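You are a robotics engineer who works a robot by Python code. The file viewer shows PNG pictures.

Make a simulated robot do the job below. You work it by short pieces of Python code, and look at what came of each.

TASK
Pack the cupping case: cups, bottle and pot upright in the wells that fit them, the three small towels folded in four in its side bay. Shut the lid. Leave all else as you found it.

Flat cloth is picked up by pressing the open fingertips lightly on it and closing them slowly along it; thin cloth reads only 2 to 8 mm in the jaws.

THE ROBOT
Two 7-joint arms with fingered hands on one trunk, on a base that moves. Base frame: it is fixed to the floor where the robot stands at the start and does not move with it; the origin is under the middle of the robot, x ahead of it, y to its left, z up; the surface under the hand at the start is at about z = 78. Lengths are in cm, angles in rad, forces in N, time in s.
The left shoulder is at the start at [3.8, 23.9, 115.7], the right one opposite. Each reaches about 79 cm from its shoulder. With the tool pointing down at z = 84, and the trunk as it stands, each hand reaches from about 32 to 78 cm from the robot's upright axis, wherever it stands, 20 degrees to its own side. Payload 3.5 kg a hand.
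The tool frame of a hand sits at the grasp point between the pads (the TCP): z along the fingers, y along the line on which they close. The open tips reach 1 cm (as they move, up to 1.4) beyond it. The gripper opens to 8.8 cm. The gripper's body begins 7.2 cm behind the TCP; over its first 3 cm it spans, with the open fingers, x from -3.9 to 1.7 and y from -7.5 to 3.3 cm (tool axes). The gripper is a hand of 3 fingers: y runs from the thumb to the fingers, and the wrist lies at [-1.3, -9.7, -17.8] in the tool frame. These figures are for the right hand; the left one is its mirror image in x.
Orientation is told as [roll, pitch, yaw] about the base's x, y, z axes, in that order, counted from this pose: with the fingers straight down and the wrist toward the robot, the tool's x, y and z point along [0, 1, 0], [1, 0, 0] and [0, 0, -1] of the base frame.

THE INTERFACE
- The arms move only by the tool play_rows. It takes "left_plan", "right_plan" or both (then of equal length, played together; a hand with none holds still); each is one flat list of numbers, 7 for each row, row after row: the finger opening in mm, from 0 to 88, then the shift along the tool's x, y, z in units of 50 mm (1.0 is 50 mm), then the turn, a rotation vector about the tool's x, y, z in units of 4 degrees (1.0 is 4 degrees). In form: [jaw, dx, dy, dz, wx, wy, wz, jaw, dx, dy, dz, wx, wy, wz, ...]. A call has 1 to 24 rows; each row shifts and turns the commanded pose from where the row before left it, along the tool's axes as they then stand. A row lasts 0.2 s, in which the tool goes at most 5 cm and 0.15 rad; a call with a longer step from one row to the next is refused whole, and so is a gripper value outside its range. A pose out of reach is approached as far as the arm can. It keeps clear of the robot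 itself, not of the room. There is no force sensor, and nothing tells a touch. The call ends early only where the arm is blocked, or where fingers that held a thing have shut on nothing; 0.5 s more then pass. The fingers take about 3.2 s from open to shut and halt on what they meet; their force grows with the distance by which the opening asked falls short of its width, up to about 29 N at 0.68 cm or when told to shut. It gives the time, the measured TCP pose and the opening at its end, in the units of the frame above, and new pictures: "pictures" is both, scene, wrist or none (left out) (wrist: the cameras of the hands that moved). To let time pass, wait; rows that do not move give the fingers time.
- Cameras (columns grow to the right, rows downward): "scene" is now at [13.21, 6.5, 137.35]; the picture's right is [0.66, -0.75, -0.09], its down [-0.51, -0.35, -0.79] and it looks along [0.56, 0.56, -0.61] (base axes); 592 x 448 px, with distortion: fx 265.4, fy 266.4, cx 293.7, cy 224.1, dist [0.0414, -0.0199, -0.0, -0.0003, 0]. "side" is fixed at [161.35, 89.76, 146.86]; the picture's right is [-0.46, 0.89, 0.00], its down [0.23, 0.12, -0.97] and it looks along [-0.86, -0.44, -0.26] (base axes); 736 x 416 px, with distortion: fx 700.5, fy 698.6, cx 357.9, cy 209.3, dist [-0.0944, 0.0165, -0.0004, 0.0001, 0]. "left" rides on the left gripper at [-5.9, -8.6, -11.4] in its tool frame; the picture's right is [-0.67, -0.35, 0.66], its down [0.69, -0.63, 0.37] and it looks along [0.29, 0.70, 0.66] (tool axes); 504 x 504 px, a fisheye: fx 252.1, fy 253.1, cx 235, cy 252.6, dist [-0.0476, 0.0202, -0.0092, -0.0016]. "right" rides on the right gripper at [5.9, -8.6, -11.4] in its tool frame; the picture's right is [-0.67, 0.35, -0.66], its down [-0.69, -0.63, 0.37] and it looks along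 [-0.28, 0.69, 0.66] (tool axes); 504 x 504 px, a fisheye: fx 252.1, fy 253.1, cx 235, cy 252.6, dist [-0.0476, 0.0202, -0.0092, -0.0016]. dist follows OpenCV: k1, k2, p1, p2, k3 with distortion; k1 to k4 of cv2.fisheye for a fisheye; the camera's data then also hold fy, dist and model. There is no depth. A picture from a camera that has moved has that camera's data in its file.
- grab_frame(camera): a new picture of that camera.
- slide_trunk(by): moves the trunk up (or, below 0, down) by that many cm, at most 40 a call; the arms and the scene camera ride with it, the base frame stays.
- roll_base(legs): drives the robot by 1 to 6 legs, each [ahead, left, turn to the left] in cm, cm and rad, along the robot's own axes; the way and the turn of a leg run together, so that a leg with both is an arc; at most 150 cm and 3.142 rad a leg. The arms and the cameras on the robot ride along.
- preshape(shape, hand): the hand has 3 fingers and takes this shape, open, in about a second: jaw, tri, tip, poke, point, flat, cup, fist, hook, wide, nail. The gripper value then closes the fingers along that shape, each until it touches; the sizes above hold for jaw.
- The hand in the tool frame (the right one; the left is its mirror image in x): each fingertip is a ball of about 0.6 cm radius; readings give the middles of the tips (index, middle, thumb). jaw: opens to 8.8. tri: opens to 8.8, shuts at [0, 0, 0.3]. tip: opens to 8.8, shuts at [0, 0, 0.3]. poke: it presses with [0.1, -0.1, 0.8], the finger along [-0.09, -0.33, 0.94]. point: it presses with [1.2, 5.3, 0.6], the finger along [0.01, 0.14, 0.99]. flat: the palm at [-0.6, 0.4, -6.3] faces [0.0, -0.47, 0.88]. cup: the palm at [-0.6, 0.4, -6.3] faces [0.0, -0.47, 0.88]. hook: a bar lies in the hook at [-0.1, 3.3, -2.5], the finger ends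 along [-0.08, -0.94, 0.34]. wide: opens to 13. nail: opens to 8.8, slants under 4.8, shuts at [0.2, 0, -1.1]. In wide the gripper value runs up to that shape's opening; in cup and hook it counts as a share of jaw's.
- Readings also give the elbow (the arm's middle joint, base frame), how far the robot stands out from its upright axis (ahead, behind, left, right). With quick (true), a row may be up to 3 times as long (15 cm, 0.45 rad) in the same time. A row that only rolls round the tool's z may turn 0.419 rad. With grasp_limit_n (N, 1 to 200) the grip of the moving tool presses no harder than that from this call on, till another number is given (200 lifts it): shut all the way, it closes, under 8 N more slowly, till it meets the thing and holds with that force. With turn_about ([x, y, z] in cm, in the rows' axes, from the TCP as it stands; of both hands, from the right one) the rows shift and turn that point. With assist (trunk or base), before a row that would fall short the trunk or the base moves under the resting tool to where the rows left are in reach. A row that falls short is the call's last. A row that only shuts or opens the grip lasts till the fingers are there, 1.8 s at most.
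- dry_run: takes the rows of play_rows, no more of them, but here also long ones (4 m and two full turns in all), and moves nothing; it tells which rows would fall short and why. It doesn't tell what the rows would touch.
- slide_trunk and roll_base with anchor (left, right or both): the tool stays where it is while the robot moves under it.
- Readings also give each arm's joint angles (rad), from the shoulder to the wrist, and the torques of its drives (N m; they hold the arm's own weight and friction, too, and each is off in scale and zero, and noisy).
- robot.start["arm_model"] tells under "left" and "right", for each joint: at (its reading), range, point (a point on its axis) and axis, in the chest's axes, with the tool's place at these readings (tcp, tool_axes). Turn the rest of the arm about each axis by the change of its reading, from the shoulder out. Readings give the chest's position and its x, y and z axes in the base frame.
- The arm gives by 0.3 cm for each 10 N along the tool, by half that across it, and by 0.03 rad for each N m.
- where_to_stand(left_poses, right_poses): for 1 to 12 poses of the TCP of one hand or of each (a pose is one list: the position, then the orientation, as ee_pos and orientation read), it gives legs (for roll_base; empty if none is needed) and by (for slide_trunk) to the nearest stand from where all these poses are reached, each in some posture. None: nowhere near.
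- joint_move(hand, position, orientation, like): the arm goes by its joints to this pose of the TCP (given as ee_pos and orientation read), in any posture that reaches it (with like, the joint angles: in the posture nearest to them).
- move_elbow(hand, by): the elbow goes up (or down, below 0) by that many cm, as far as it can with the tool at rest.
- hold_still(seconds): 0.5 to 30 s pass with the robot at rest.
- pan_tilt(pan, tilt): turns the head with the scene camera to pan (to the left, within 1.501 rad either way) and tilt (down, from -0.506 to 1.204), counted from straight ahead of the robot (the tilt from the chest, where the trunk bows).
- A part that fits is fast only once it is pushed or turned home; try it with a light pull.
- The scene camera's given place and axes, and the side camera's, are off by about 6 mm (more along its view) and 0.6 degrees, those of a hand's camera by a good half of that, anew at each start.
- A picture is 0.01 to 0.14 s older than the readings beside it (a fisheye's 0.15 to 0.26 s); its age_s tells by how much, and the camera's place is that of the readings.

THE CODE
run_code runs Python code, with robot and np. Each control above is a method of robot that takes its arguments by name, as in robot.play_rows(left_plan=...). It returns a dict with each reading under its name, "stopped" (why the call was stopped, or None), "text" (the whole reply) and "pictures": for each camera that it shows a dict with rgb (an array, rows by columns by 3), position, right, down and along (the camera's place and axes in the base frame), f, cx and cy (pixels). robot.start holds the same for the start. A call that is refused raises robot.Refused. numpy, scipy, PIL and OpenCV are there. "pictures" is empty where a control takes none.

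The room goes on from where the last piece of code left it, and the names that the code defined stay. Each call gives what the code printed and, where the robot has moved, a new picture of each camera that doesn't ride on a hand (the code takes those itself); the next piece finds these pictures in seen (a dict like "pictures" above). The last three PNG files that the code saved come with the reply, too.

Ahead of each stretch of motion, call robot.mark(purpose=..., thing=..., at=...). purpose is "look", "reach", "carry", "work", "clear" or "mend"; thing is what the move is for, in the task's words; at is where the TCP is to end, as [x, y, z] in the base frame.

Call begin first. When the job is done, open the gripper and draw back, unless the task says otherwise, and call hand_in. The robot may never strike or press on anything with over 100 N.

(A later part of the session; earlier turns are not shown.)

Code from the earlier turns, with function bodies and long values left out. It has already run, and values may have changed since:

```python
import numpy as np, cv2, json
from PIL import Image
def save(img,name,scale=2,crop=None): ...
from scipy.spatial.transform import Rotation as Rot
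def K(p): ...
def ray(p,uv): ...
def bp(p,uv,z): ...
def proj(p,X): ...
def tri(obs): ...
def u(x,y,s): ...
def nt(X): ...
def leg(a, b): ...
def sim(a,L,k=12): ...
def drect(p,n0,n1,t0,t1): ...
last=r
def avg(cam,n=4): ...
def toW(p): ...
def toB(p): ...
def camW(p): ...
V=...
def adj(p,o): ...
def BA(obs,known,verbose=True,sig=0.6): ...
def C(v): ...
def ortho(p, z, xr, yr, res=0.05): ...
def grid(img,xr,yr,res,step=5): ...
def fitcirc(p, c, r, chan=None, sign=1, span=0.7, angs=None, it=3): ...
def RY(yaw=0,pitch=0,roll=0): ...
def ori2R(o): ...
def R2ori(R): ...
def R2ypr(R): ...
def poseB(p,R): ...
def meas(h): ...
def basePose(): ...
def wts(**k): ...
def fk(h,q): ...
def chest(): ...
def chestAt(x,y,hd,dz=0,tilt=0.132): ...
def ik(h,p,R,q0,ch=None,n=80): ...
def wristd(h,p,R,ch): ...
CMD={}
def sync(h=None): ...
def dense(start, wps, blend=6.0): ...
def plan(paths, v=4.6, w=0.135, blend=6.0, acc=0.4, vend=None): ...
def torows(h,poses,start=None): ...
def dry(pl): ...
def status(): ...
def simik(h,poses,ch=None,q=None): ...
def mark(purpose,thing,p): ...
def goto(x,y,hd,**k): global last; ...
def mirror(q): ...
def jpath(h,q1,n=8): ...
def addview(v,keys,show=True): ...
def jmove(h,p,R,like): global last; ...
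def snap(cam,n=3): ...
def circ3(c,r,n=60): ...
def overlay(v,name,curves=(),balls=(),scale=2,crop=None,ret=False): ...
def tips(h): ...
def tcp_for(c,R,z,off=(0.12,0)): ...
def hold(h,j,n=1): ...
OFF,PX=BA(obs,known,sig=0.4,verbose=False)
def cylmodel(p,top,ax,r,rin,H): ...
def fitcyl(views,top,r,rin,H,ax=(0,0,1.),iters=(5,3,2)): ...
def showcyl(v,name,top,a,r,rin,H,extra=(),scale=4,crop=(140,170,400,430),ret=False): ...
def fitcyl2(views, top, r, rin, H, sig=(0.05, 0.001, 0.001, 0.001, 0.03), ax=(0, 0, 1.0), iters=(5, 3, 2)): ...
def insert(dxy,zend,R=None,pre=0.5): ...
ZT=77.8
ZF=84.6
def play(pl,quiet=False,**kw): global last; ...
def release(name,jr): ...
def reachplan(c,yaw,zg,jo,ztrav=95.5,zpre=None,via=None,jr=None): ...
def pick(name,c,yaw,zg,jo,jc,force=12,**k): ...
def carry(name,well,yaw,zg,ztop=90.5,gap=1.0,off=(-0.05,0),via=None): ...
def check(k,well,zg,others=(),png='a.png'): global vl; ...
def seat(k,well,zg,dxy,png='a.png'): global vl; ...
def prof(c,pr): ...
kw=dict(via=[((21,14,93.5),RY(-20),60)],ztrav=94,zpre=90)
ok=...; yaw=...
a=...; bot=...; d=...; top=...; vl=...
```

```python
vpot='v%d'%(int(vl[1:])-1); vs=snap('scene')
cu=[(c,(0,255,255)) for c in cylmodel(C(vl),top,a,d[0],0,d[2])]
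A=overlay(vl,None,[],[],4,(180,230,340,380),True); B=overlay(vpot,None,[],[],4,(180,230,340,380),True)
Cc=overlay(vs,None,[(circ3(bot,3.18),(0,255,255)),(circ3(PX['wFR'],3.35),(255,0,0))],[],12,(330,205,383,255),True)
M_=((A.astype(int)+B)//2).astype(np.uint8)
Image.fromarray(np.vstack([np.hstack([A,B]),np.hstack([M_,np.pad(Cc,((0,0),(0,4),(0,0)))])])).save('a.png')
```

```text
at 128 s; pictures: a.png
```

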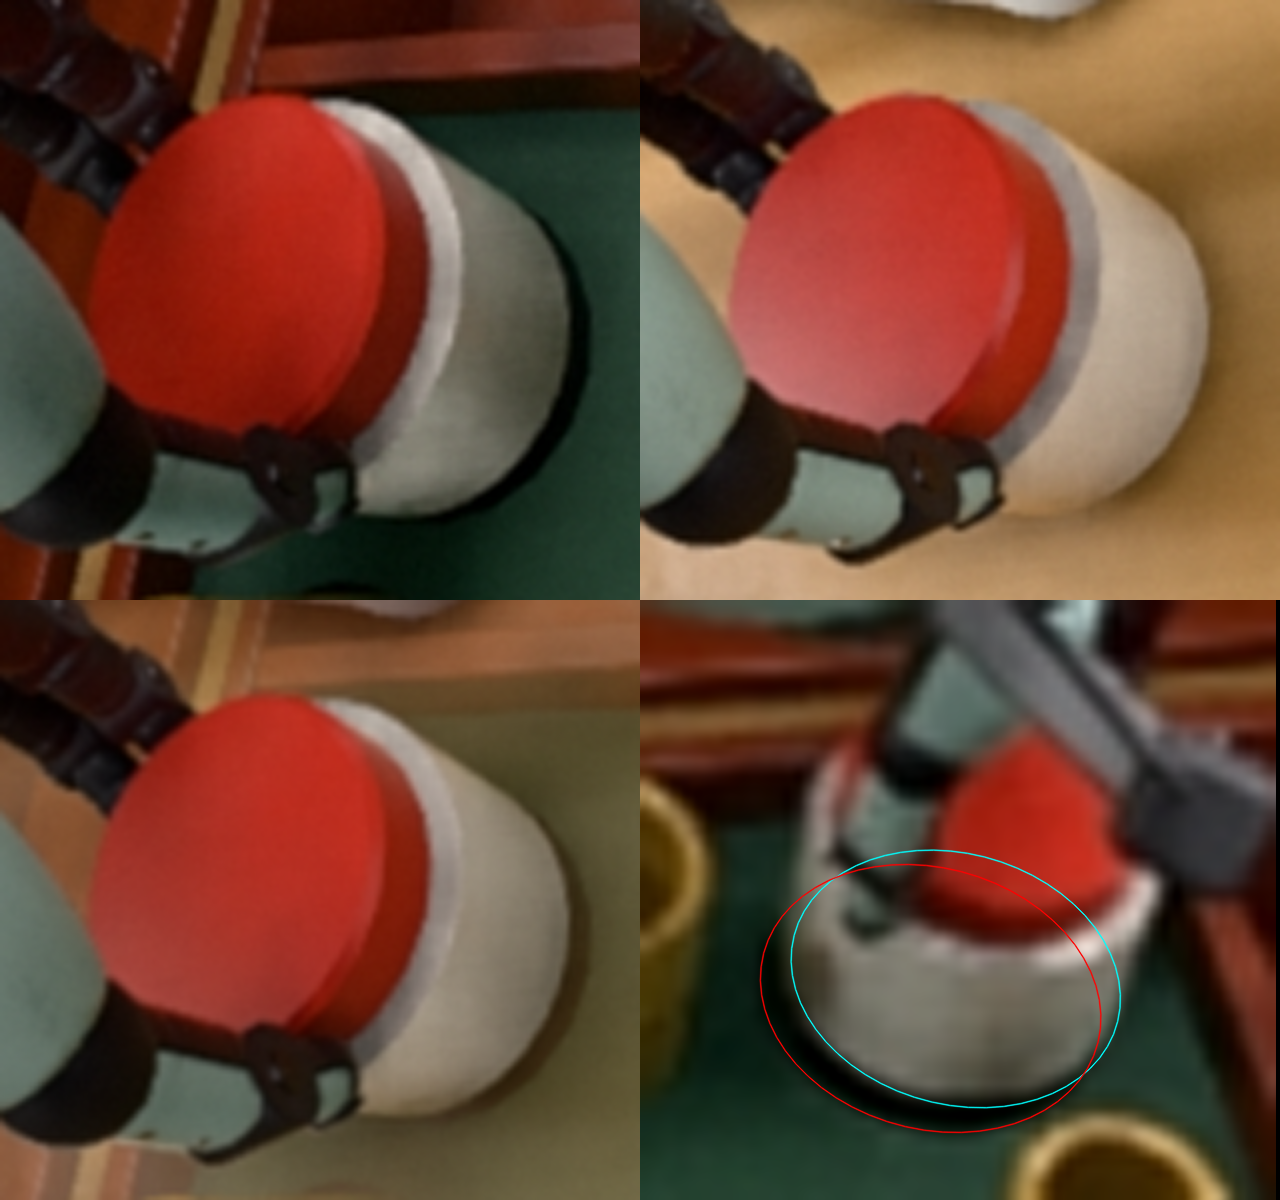

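```python
seat('pot','wFR',82.6,(0.3,0.1))
```

```text
left [ 26.83 -24.14  86.86] [-44.99  -0.11   0.17] open 4.88 err [-0.05  0.01  0.11] 0.21 q [ 1.4   0.16 -1.19  1.15  1.16 -1.16  0.97] t 129.6
at 130 s; pictures: scene, side, a.png
```

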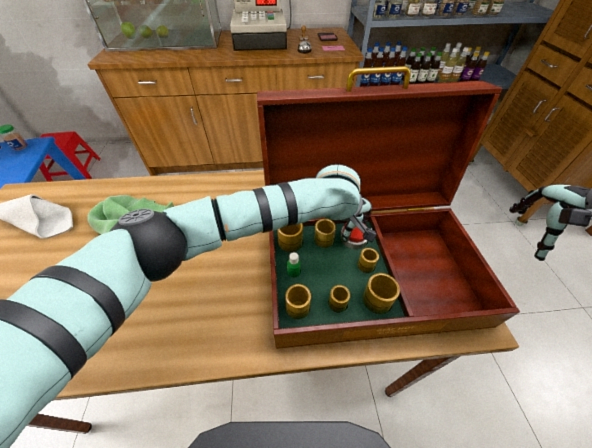

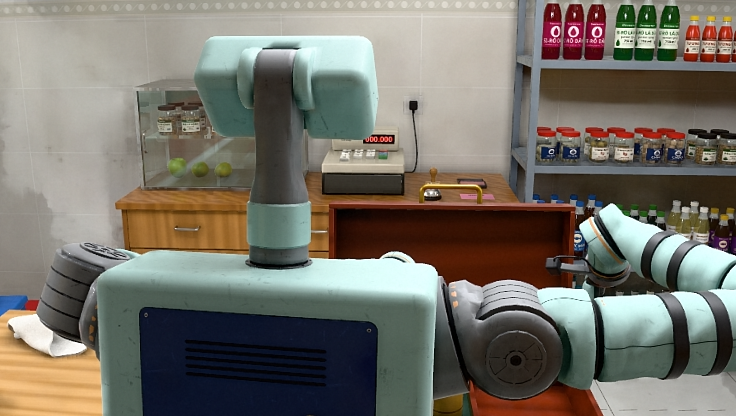

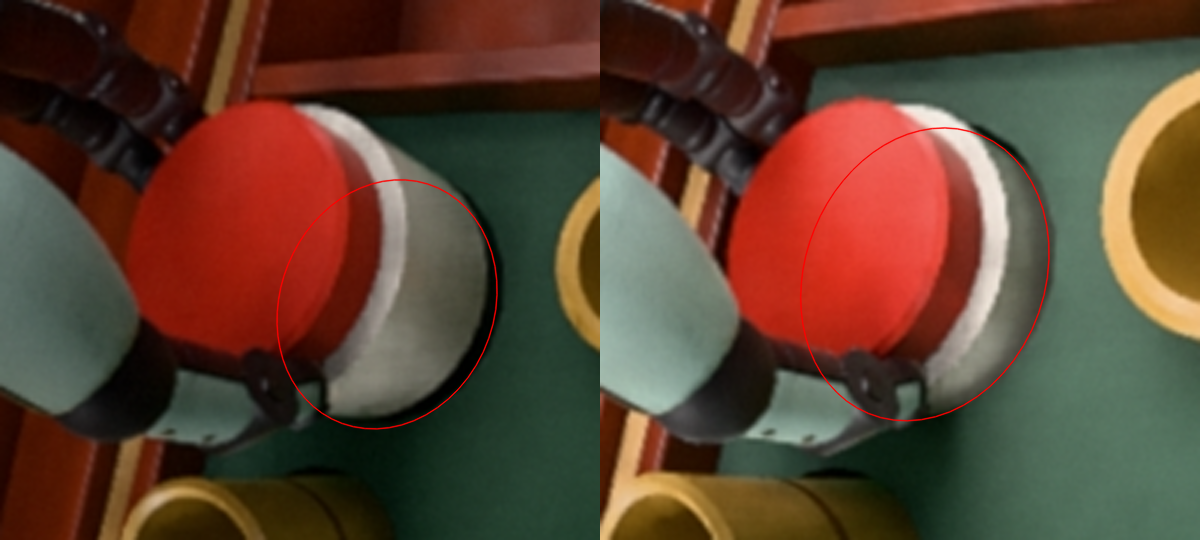

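```python
def crop3(v,c,half=16,out=480,curves=(),balls=(),pts=None,ticks=True):
    p=C(v); c=np.array(c,float); uv=proj(p,c)[0]; d=np.linalg.norm(c-p['position']); hw=int(np.clip(half/d*p['f']*1.1,20,200))
    H,Wd=p['rgb'].shape[:2]; x0=int(np.clip(uv[0]-hw,0,max(0,Wd-2*hw))); y0=int(np.clip(uv[1]-hw,0,max(0,H-2*hw))); s=out/(2*hw)
    im=overlay(v,None,curves,balls,s,(x0,y0,x0+2*hw,y0+2*hw),True); im=cv2.resize(im,(out,out)) if im.shape[:2]!=(out,out) else im
    if ticks:
        st=10 if hw<70 else 20
        for x in range((x0//st+1)*st,x0+2*hw,st):
            X=int((x-x0+.5)*s); cv2.line(im,(X,0),(X,6),(0,0,255),1)
            if x%(2*st)==0: cv2.putText(im,str(x),(X-12,18),0,0.4,(0,0,255),1,cv2.LINE_AA)
        for y in range((y0//st+1)*st,y0+2*hw,st):
            Y=int((y-y0+.5)*s); cv2.line(im,(0,Y),(6,Y),(0,0,255),1)
            if y%(2*st)==0: cv2.putText(im,str(y),(8,Y+4),0,0.4,(0,0,255),1,cv2.LINE_AA)
    cv2.putText(im,'%s %d,%d x%.2f'%(v,x0,y0,s),(4,out-6),0,0.45,(255,255,255),1,cv2.LINE_AA)
    CROP[v]=(x0,y0,s); return im
CROP={}; SHEET={}
def sheet(views,c,name,half=16,out=500,cols=3,**k):
    ims=[crop3(v,c,half,out,**k) for v in views]
    SHEET[name]=[(v,*CROP[v]) for v in views],out,cols
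    while len(ims)%cols: ims.append(np.zeros_like(ims[0]))
    Image.fromarray(np.vstack([np.hstack(ims[i:i+cols]) for i in range(0,len(ims),cols)])).save(name)
def sp(name,x,y):
    l,out,cols=SHEET[name]; v,x0,y0,s=l[int(y//out)*cols+int(x//out)]
    return C(v),((x%out+.5)/s-.5+x0,(y%out+.5)/s-.5+y0)
def st3(name,*xy): 
    X,e=tri([sp(name,*q) for q in xy]); print(X,e); return X
sheet(['sd','pF','p2','pr2','pl2','sc'],(44,33,79),'a.png',15)
sheet(['sd','pF','p2','pr1','pl2',vpot],(44,60,79),'b.png',14)
sheet(['p1','pF','pl1','v1','pl2',vpot],(18,68,79),'c.png',12)
```

```text
at 130 s; pictures: a.png, b.png, c.png
```

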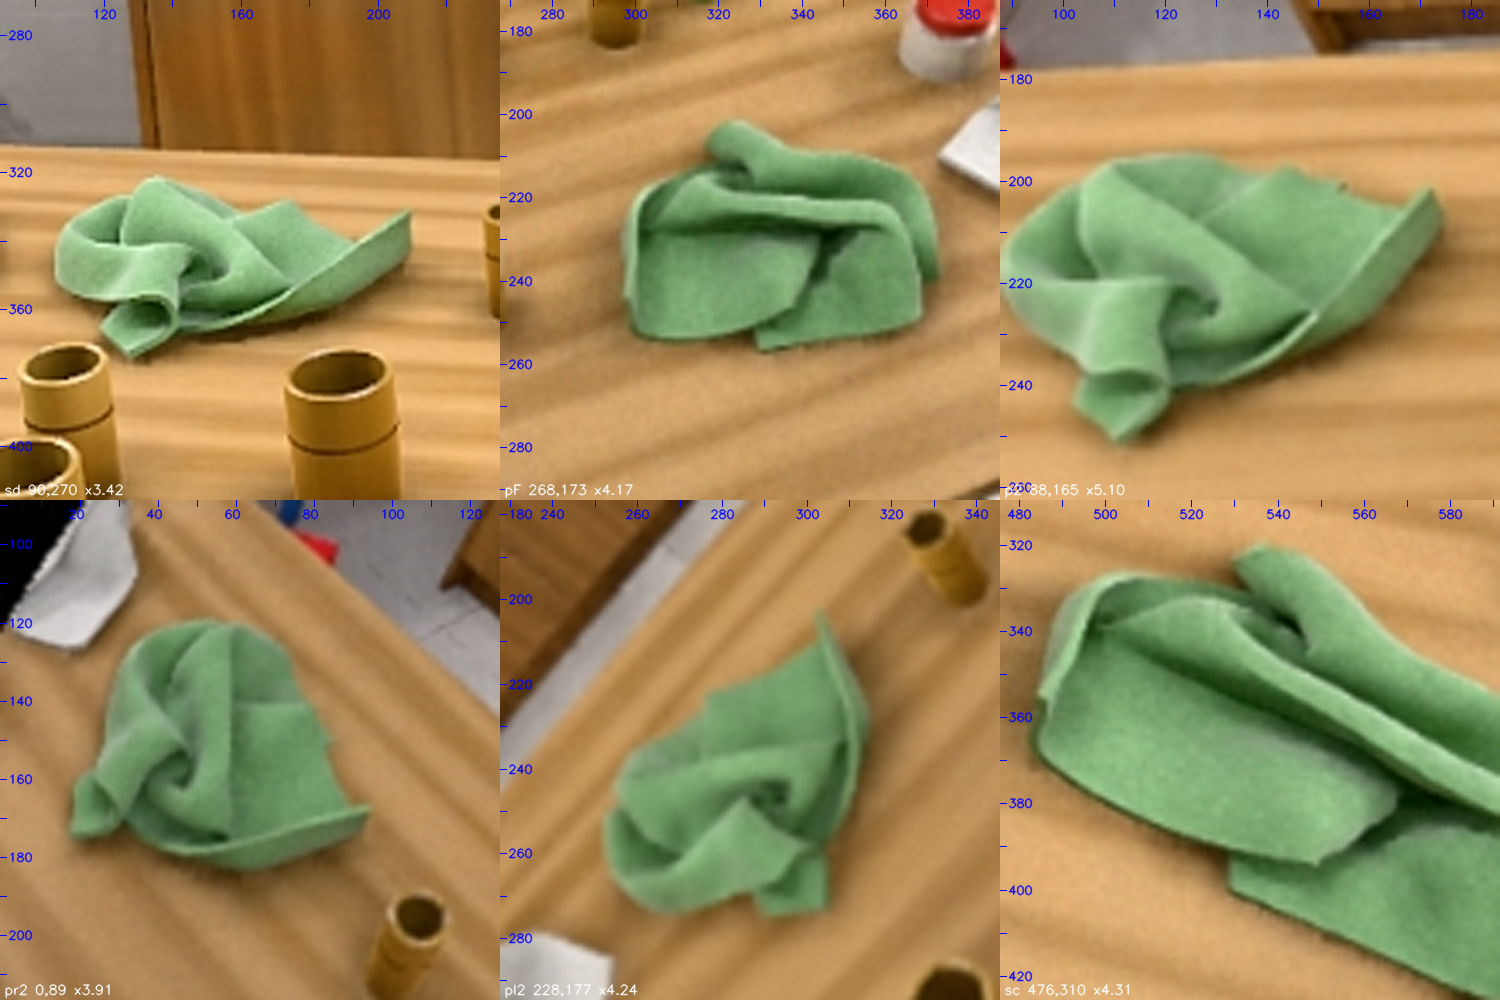

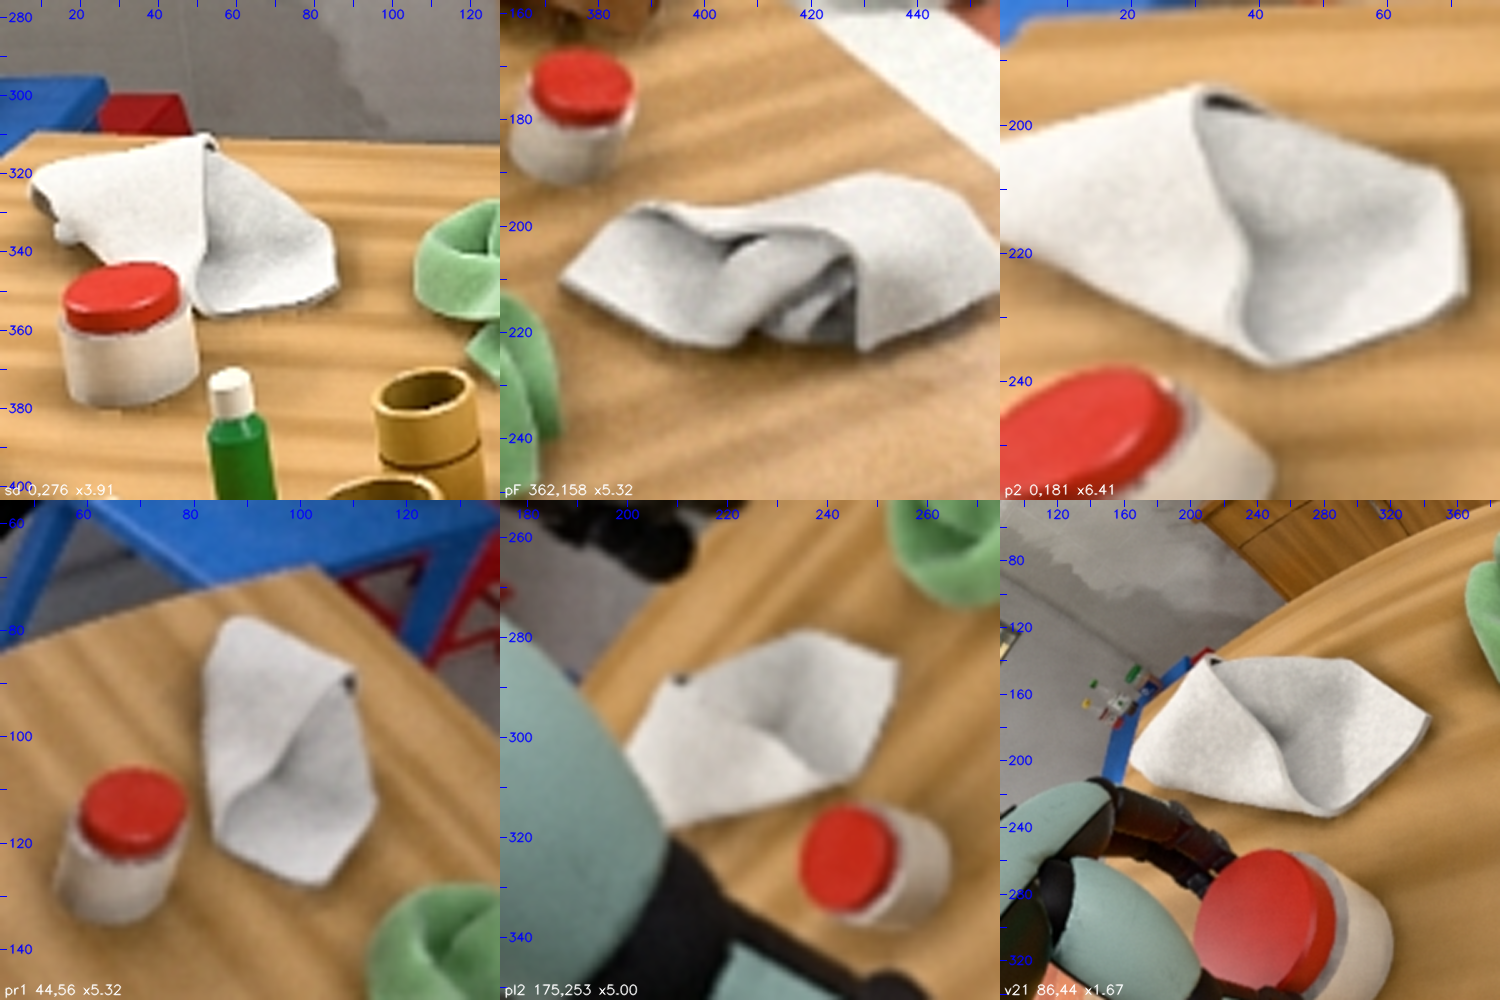

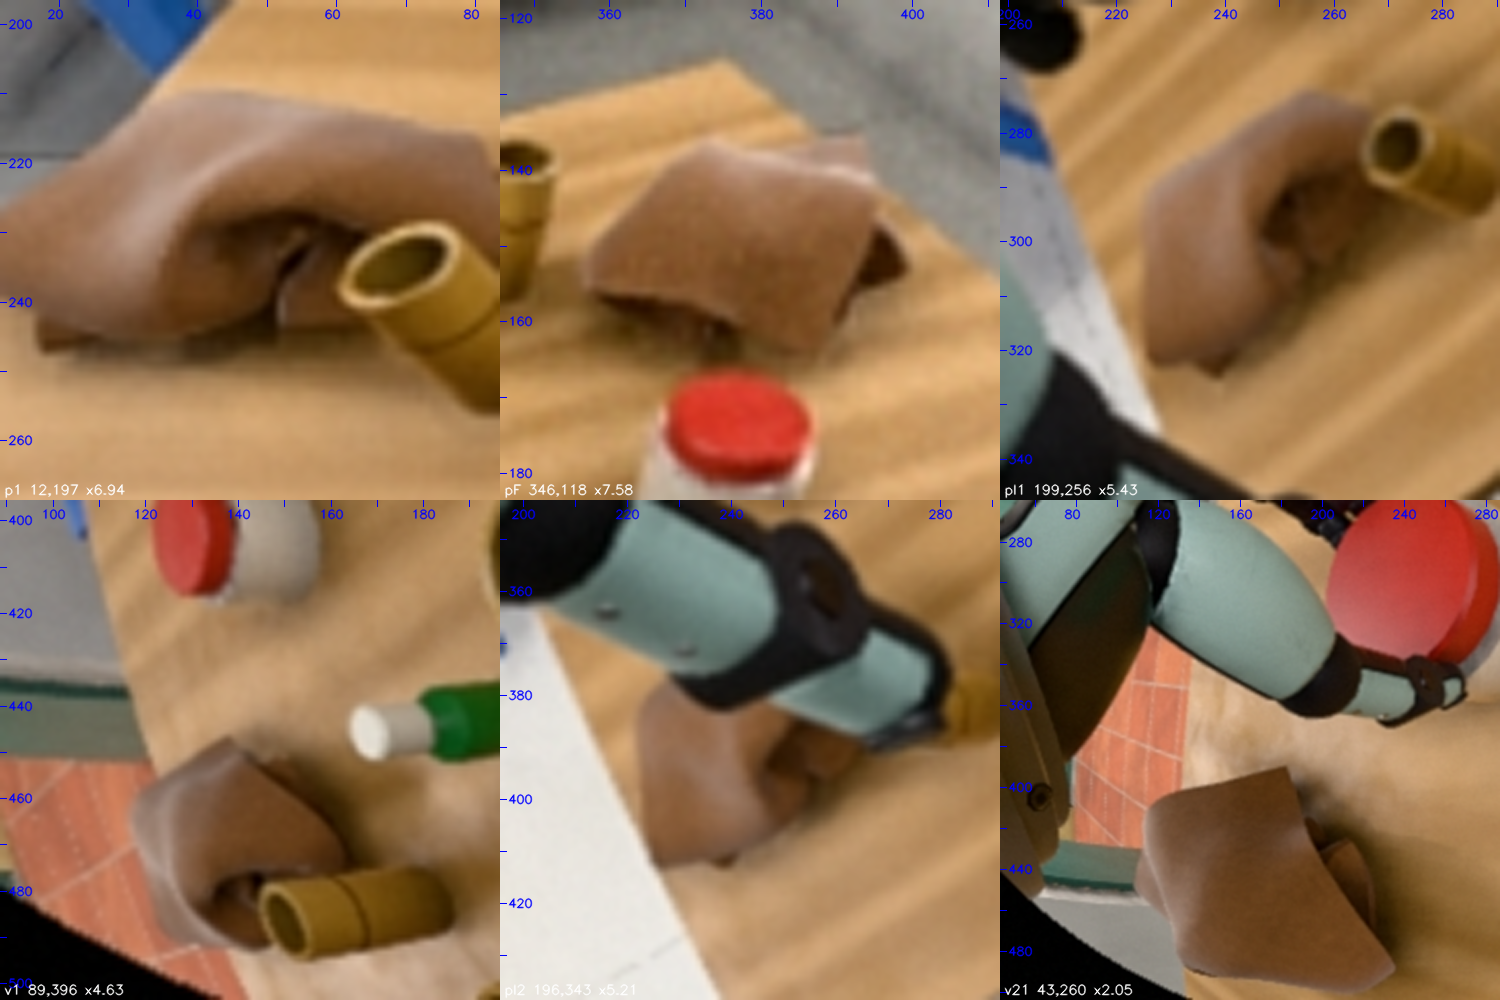

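```python
print('green A'); gA=st3('a.png',(130,357),(1117,441),(73,835),(826,908))
print('green B'); gB=st3('a.png',(408,213),(1430,189),(367,808),(820,611),(1040,690))
print('green C?'); st3('a.png',(290,201),(820,235),(1285,168),(710,692),(1395,800))
print('green C2?'); st3('a.png',(793,305),(1318,862))
print('green D'); st3('a.png',(760,350),(1229,886),(1343,187))
print('wall mid'); st3('a.png',(290,290),(1312,315),(232,842))
print('near A'); st3('a.png',(101,326),(1075,402),(757,908))
print('white'); wA=st3('b.png',(338,286),(560,279),(1466,292),(896,662),(1430,717),(326,882))
st3('b.png',(861,351),(1222,95),(355,680))
print('brown'); bA=st3('c.png',(813,362),(1286,768),(231,738),(1309,92))
st3('c.png',(585,275),(1393,965),(345,855))
st3('c.png',(866,140),(38,350),(1218,377))
```

```text
green A
[32.16 36.51 78.34] [0.04, 0.09, 0.04, 0.04]
green B
[45.22 23.14 81.94] [0.07, 0.1, 0.16, 0.06, 0.04]
green C?
[47.46 32.81 82.67] [1.87, 2.56, 1.74, 0.98, 1.93]
green C2?
[49.31 32.58 80.66] [0.05, 0.05]
green D
[49.93 30.28 78.04] [0.06, 0.12, 0.08]
wall mid
[38.74 28.52 79.54] [0.3, 0.05, 0.31]
near A
[35.3  39.58 78.48] [0.08, 0.43, 0.37]
white
[41.21 49.2  78.79] [0.01, 0.0, 0.05, 0.08, 0.22, 0.21]
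[51.86 61.37 80.59] [1.85, 1.18, 0.75]
brown
[25.13 63.78 79.16] [1.64, 0.99, 0.82, 2.63]
[16.85 59.21 79.05] [0.5, 0.54, 0.16]
[14.1  74.48 79.38] [2.43, 1.13, 1.33]
at 130 s; pictures: none, as the robot has not moved
```

```python
release('pot',68)
def ride(p,R,b0,b1):
    Rz=Rot.from_euler('z',b1[2]-b0[2],degrees=True).as_matrix()
    return np.r_[b1[:2],0]+Rz@(np.array(p)-np.r_[b0[:2],0]),Rz@R
ST=(-25,26,0)
pt,Rt=ride([27,38,97],RY(-5),ST,basePose()); print(pt)
p0,Rc=CMD['left']
pl=plan({'left':[(np.r_[p0[:2],95.5],Rc,68),(pt,Rt,55)]},blend=3); dry(pl); play(pl)
vcase=snap('scene')
mark('reach','green towel',[33,36.5,79])
goto(*ST); status()
vs=snap('scene'); vl=snap('left'); vr=snap('right'); print(vs,vl,vr)
save(V[vcase]['rgb'],'a.png',6,(260,195,430,340)); save(V[vl]['rgb'],'b.png',2.5)
```

```text
[26.98  2.75 97.  ]
dry: 10 rows every row is in reach
left fingertips at the last pose, as now bent (base frame): [[58.8, 24.2, 96.7], [59.2, 22.8, 96.6], [66.8, 25.6, 96.7]]
left [26.88  2.78 97.01] [-10.37   0.     0.23] open 5.34 err [-0.09  0.03  0.01] 0.23 q [ 1.34  0.96 -1.1   2.01  1.39 -1.68  1.76] t 133.7
base [-24.92  25.83   0.63] None []
left [26.69 37.61 97.05] [-4.99  0.    0.23] open 5.38 err [0. 0. 0.] 0.0 q [ 1.34  0.96 -1.1   2.01  1.39 -1.67  1.75] elbow [  6.29  66.7  113.8 ]
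right [ 18.75 -14.21  99.87] [-9.57  0.11  0.  ] open 8.78 err [0. 0. 0.] 0.0 q [ 0.09  1.61  0.13  2.17 -2.38  1.4  -2.64] elbow [-15.92 -28.17 116.5 ]
t 135.9 stopped None
v26 v27 v28
at 136 s; pictures: scene, side, a.png, b.png
```

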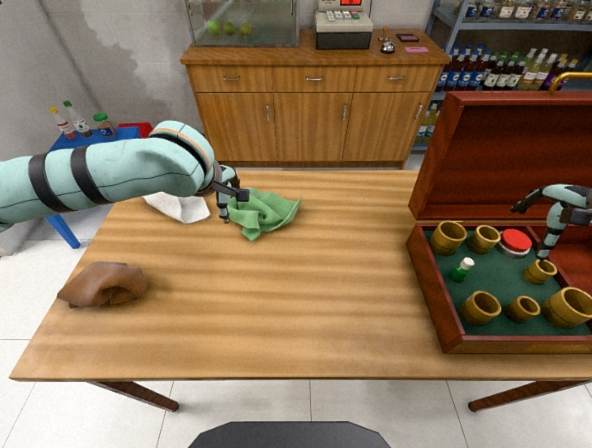

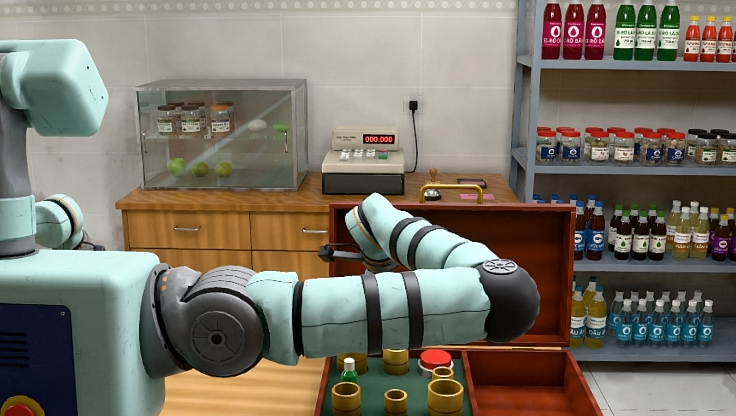

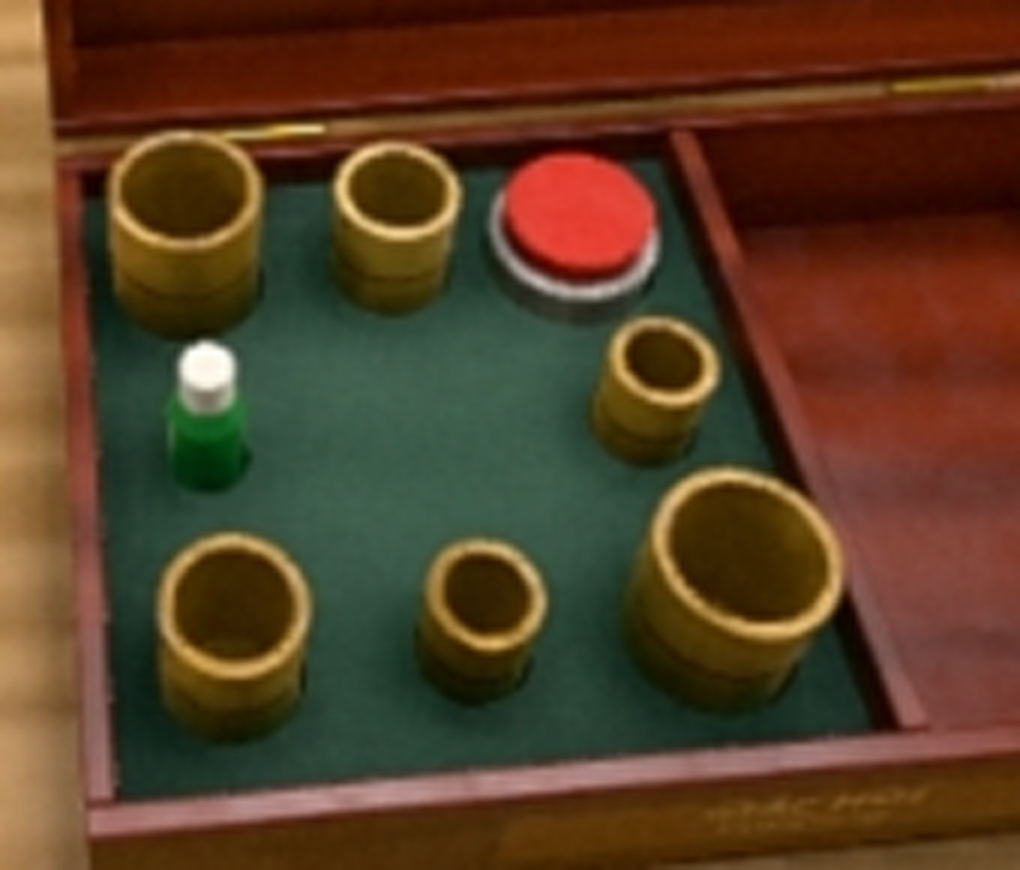

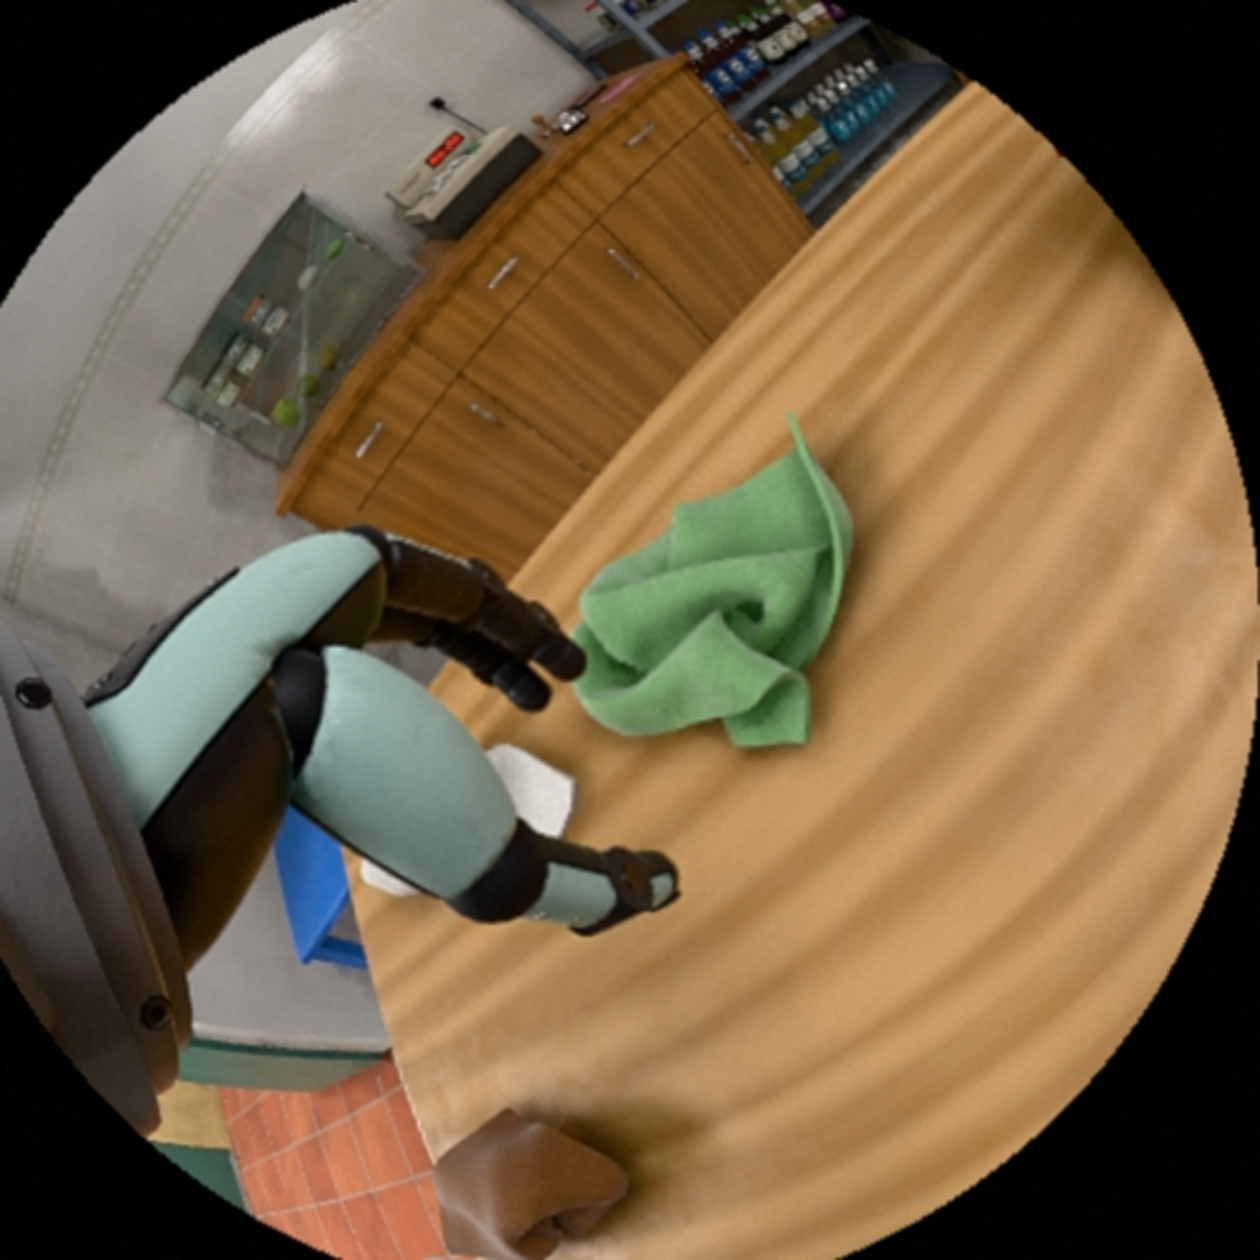

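```python
sheet([vl,vs,vr,'sd'],(38,34,79),'a.png',12,out=750,cols=2)
```

```text
at 136 s; pictures: a.png
```

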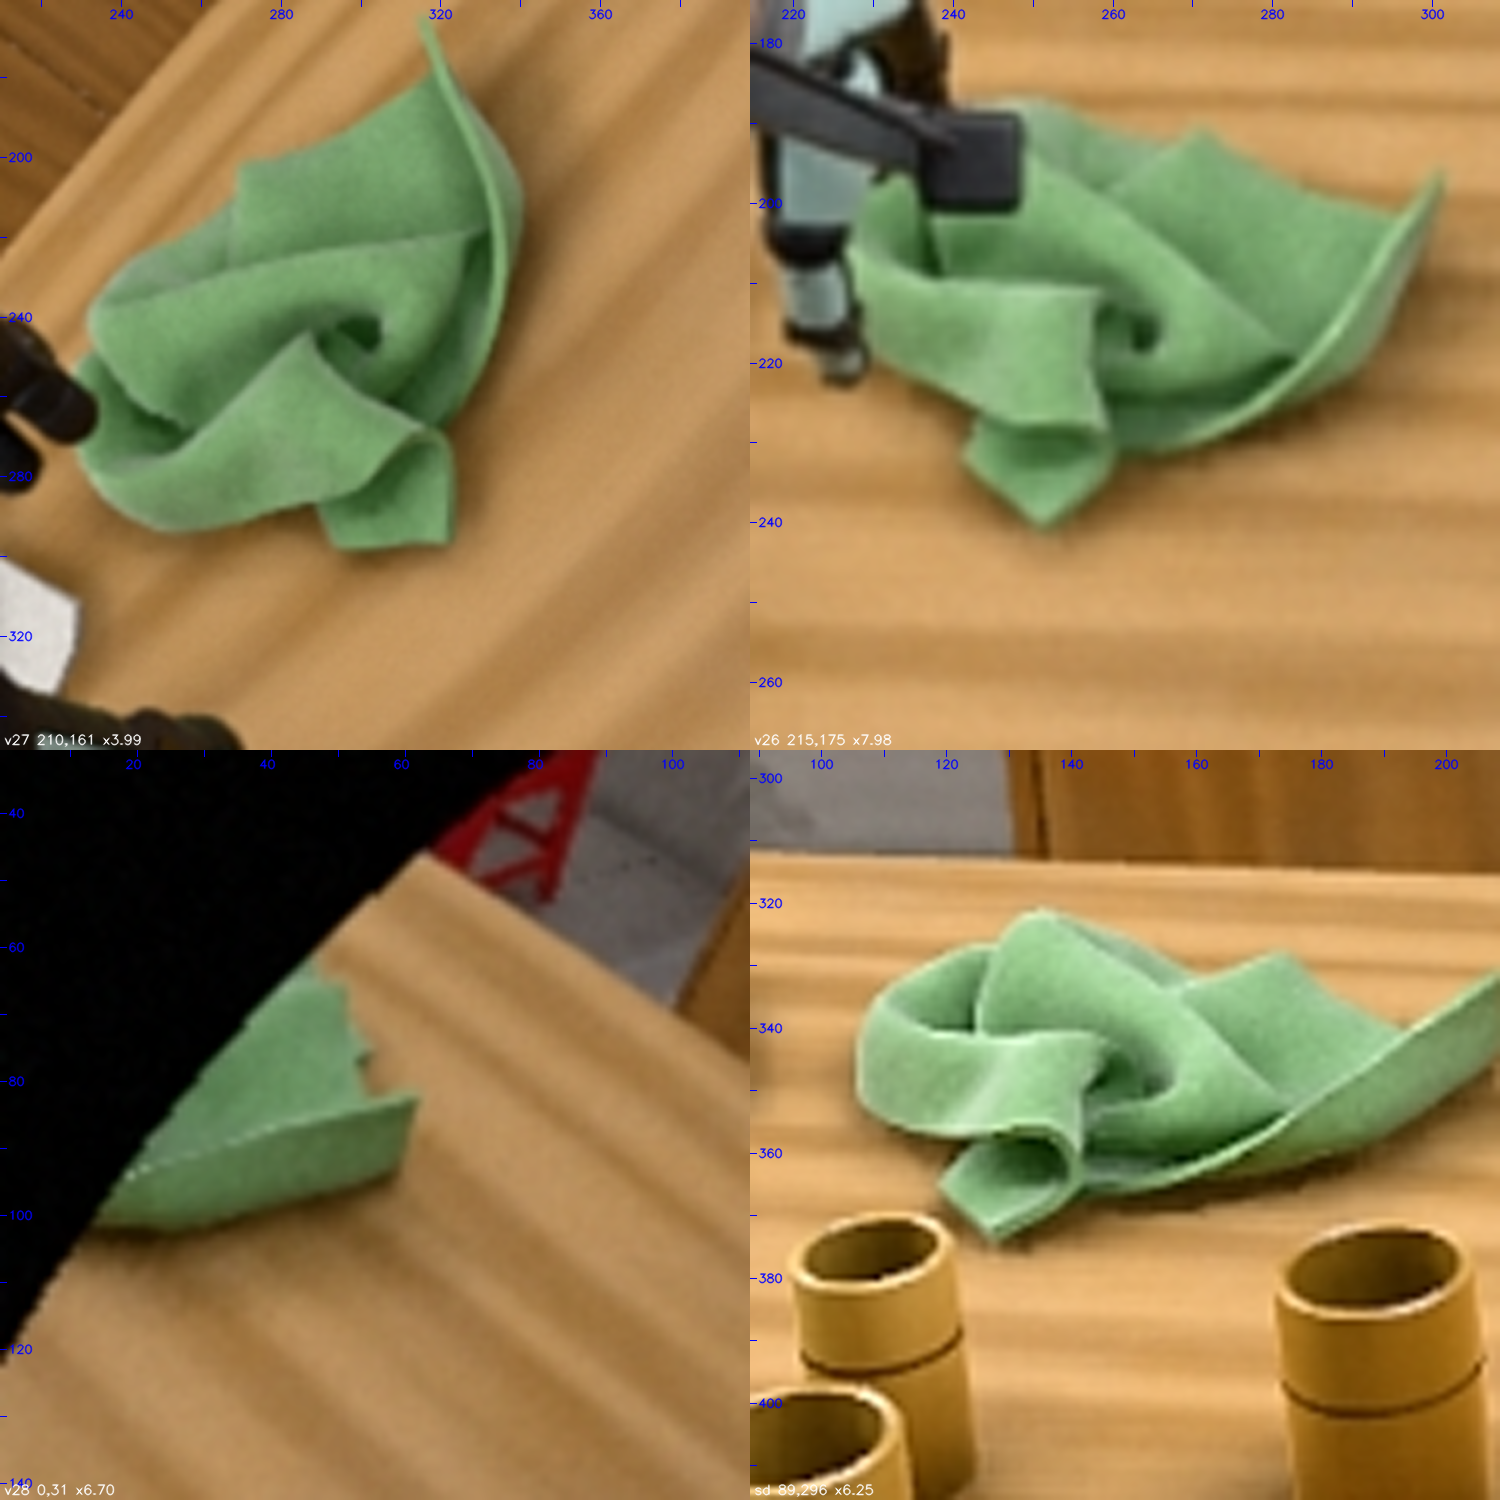

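```python
print('A',end=' '); gA=st3('a.png',(447,543),(1043,527),(997,1240))
print('left v',end=' '); st3('a.png',(335,548),(961,456),(940,1187))
print('P1',end=' '); st3('a.png',(452,475),(1112,458),(1080,1195))
print('P2',end=' '); st3('a.png',(400,440),(1070,423),(1050,1125))
print('P3',end=' '); st3('a.png',(360,490),(1015,423),(1000,1132))
print('B',end=' '); gB=st3('a.png',(420,15),(1442,173),(417,1097))
print('B foot',end=' '); st3('a.png',(437,75),(1408,215),(403,1167))
print('wall',end=' '); st3('a.png',(490,210),(1340,310),(150,1165))
for yaw,pitch in ((45,0),(40,-15),(35,-25),(30,-30)):
    R=RY(yaw,pitch); pl=plan({'right':[((20,6,98),RY(10),40),(np.array([44.2,24,81])-8*R[:,2],R,35),((44.2,24,81),R,35)]}); print(yaw,pitch,R[:,2]); dry(pl); print(simik('right',pl['right']))
```

```text
A [32.06 36.32 78.4 ] [0.18, 0.17, 0.07]
left v [34.89 39.33 78.63] [0.23, 0.21, 0.04]
P1 [33.68 34.27 79.32] [0.52, 0.55, 0.2]
P2 [34.1  35.05 81.5 ] [0.36, 0.37, 0.04]
P3 [34.4  36.99 80.98] [0.25, 0.34, 0.1]
B [45.45 22.83 81.89] [0.22, 0.28, 0.09]
B foot [46.71 23.69 78.19] [0.55, 0.67, 0.19]
wall [38.27 26.92 81.17] [0.59, 0.92, 0.37]
45 0 [ 0.  0. -1.]
dry: 19 rows right hand would fall short: row 16, 17 (row 16: joint 7 at its end (1 is at the shoulder); short by 4.3 cm and 0.087 rad; the last pose is in reach with the trunk moved by -10.0 cm; with assist the robot looks for a place from which the rows are in reach)
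right fingertips at the last pose, as now bent (base frame): [[54.3, -6.8, 80.9], [53.0, -6.4, 80.8], [57.5, 2.6, 81.0]]
(array([ 1.59,  0.35, -1.93,  0.82, -1.57,  0.35, -2.96]), np.float64(4.119041950518831), array([1.2 , 0.75, 0.63, 0.19, 0.11, 1.13, 0.04]), array([ 12.09,   2.93, 111.91]))
40 -15 [ 0.2   0.17 -0.97]
dry: 19 rows every row is in reach
right fingertips at the last pose, as now bent (base frame): [[54.0, -6.6, 82.1], [52.7, -6.1, 82.1], [57.8, 2.2, 79.7]]
(array([ 1.48,  0.39, -1.79,  0.8 , -1.57,  0.15, -2.98]), np.float64(1.1365085851728391), array([1.31, 0.79, 0.77, 0.2 , 0.07, 1.14, 0.02]), array([ 11.56,   1.01, 109.19]))
35 -25 [ 0.35  0.24 -0.91]
dry: 19 rows every row is in reach
right fingertips at the last pose, as now bent (base frame): [[53.7, -6.2, 83.0], [52.4, -5.6, 82.9], [58.0, 1.8, 78.9]]
(array([ 1.15,  0.37, -1.08,  0.84, -2.31,  0.27, -2.97]), np.float64(0.04926815610780639), array([1.31, 0.78, 1.48, 0.2 , 0.03, 1.13, 0.03]), array([  8.43,  -1.19, 101.51]))
30 -30 [ 0.43  0.25 -0.87]
dry: 19 rows right hand would fall short: row 14, 15, 16, 17, 18, 19 (row 14: joint 5 at its end (1 is at the shoulder); short by 4.1 cm and 0.087 rad; another posture of the arm reaches the last pose; with assist the robot looks for a place from which the rows are in reach)
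right fingertips at the last pose, as now bent (base frame): [[53.5, -5.9, 83.3], [52.3, -5.2, 83.3], [58.2, 1.4, 78.5]]
(array([ 0.96,  0.26, -0.69,  0.91, -2.74,  0.35, -2.98]), np.float64(1.2552251727596604), array([1.31, 0.66, 1.13, 0.19, 0.04, 1.13, 0.02]), array([ 5.44,  0.06, 96.88]))
at 136 s; pictures: scene, side
```

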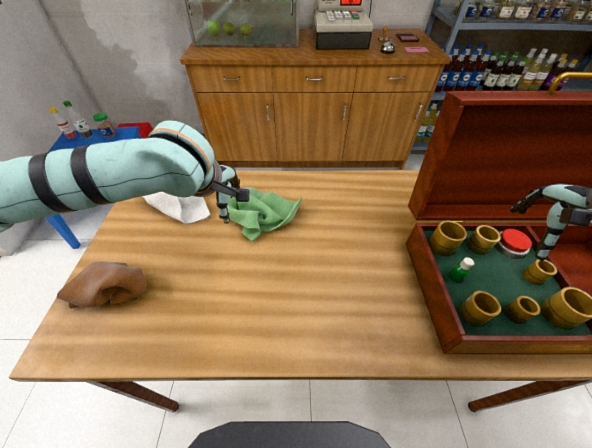

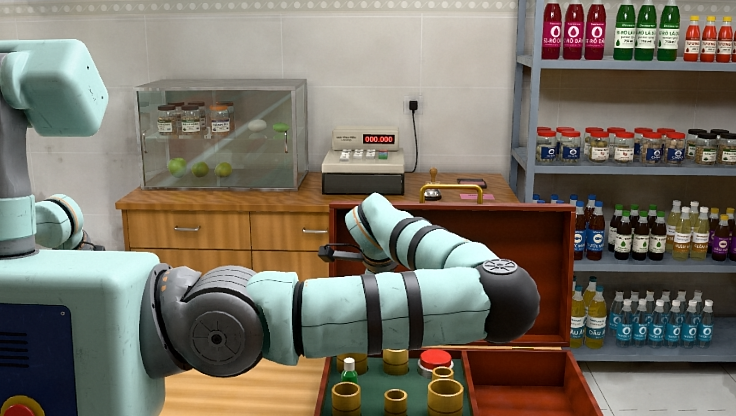

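```python
qn2=[0.6,1.0,0.5,2.0,0.8,-1.4,0.5]
tests=[((44.2,24,81),40,-10),((25,15,108),0,0),((28,15,92),0,0),((13,15,80),0,0),((13,15,80),30,0),((20,15,79),90,0),((20,35,79),90,0),((20,15,79),-60,0),((19,-39,82),-45,0),((19,-39,82),0,0),((19,-39,82),-90,0)]
for seed in (last['right_joint angles'],[1.0,0.8,-0.8,1.8,0.8,-1.4,0.5],[1.0,0.8,-0.8,1.8,-2.3,1.4,-2.5]):
    print('seed',seed)
    for p,y,pt_ in tests:
        q,e,el=ik('right',p,RY(y,pt_),seed,n=150); print('  ',p,y,round(e,2),q,el)
```

```text
seed [0.087, 1.611, 0.127, 2.171, -2.384, 1.396, -2.644]
   (44.2, 24, 81) 40 1.79 [ 1.52  0.37 -1.86  0.79 -1.57  0.22 -2.94] [ 11.81   1.93 110.28]
   (25, 15, 108) 0 0.04 [ 1.49  0.91 -0.89  2.01 -2.82  2.13 -2.59] [  8.69 -12.91 117.24]
   (28, 15, 92) 0 0.01 [ 1.43  0.9  -1.35  1.91 -2.79  1.56 -2.14] [  8.58 -12.94 114.2 ]
   (13, 15, 80) 0 2.36 [ 2.16  0.17 -2.53  2.16 -2.75  1.04 -0.52] [  9.34  11.78 126.5 ]
   (13, 15, 80) 30 4.33 [ 1.29  1.07 -1.65  2.15 -2.67  0.89 -2.2 ] [  2.75 -19.1  108.3 ]
   (20, 15, 79) 90 0.03 [ 1.87  0.65 -2.5   1.65 -2.31 -0.42 -2.28] [ 11.46  -4.18 122.09]
   (20, 35, 79) 90 0.02 [ 1.99  0.06 -2.52  1.32 -1.97 -0.44 -2.07] [ 10.04  13.4  120.41]
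   (20, 15, 79) -60 0.01 [ 1.53  0.5  -1.81  1.71 -2.72  1.98 -1.07] [ 11.93  -1.6  111.88]
   (19, -39, 82) -45 0.01 [ 0.09  1.25 -0.05  1.4  -2.67  1.11 -2.58] [-16.41 -27.15 104.93]
   (19, -39, 82) 0 3.95 [ 0.95  1.71 -1.65  1.43 -1.57  0.08 -2.95] [-11.37 -27.86 118.79]
   (19, -39, 82) -90 0.02 [ 0.5   1.35 -0.62  1.31 -2.84  1.6  -1.85] [ -9.53 -26.73 108.56]
seed [1.0, 0.8, -0.8, 1.8, 0.8, -1.4, 0.5]
   (44.2, 24, 81) 40 0.02 [ 1.24  0.2  -0.77  0.53  1.37 -0.71 -0.22] [  9.44   4.35 103.52]
   (25, 15, 108) 0 0.0 [ 1.31  0.74 -0.63  2.    1.86 -2.49  2.12] [  9.46 -10.29 111.13]
   (28, 15, 92) 0 0.0 [ 0.86  0.49 -0.56  1.89  1.1  -2.13  1.6 ] [ 3.75 -7.42 96.87]
   (13, 15, 80) 0 0.02 [ 0.36  0.49 -0.77  2.23  0.65 -2.03  1.65] [ -9.92 -10.05  88.6 ]
   (13, 15, 80) 30 0.0 [ 0.46  0.74 -0.8   2.24  0.81 -1.52  1.11] [ -7.53 -16.3   93.34]
   (20, 15, 79) 90 0.0 [ 0.89  0.84 -1.    1.65  1.85 -1.13 -0.51] [  2.25 -15.72 101.46]
   (20, 35, 79) 90 0.01 [ 1.07  0.29 -1.06  1.33  1.57 -1.15 -0.23] [ 6.91  0.49 98.84]
   (20, 15, 79) -60 0.01 [ 0.42 -0.19 -0.37  1.67  0.18 -2.45  2.24] [-9.56  9.24 87.56]
   (19, -39, 82) -45 0.03 [ 0.11  1.35 -0.2   1.4   1.11 -1.01  1.23] [-15.95 -27.92 107.64]
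   (19, -39, 82) 0 0.04 [ 0.21  1.46 -0.44  1.13  2.18 -0.7  -0.42] [-14.62 -28.31 110.4 ]
   (19, -39, 82) -90 0.0 [ 0.36  0.88  0.17  1.29  0.78 -1.91  1.92] [ -9.76 -21.32  97.25]
seed [1.0, 0.8, -0.8, 1.8, -2.3, 1.4, -2.5]
   (44.2, 24, 81) 40 1.74 [ 1.51  0.37 -1.84  0.79 -1.57  0.24 -2.96] [ 11.77   1.87 110.08]
   (25, 15, 108) 0 0.0 [ 1.62  0.99 -1.06  2.01 -2.64  1.95 -2.43] [  7.97 -13.61 120.87]
   (28, 15, 92) 0 0.02 [ 1.39  0.89 -1.3   1.91 -2.82  1.59 -2.18] [  8.43 -13.04 113.29]
   (13, 15, 80) 0 1.91 [ 2.14  0.2  -2.52  2.17 -2.8   1.08 -0.53] [  9.78  10.77 126.17]
   (13, 15, 80) 30 3.33 [ 1.13  1.04 -1.47  2.17 -2.77  1.06 -2.31] [  3.45 -18.51 108.67]
   (20, 15, 79) 90 0.03 [ 1.89  0.63 -2.53  1.65 -2.24 -0.44 -2.33] [ 11.53  -3.61 122.32]
   (20, 35, 79) 90 0.02 [ 2.    0.05 -2.53  1.32 -1.93 -0.45 -2.08] [  9.88  13.74 120.5 ]
   (20, 15, 79) -60 0.02 [ 1.51  0.5  -1.78  1.71 -2.76  2.01 -1.1 ] [ 11.8   -1.92 111.34]
   (19, -39, 82) -45 0.02 [ 0.23  1.51 -0.52  1.41 -2.43  0.84 -2.24] [-14.44 -28.47 111.88]
   (19, -39, 82) 0 3.94 [ 0.9   1.71 -1.58  1.43 -1.57  0.09 -2.97] [-11.59 -27.94 118.57]
   (19, -39, 82) -90 0.03 [ 0.55  1.38 -0.71  1.31 -2.78  1.56 -1.81] [ -9.21 -26.84 109.54]
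at 136 s; pictures: none, as the robot has not moved
```

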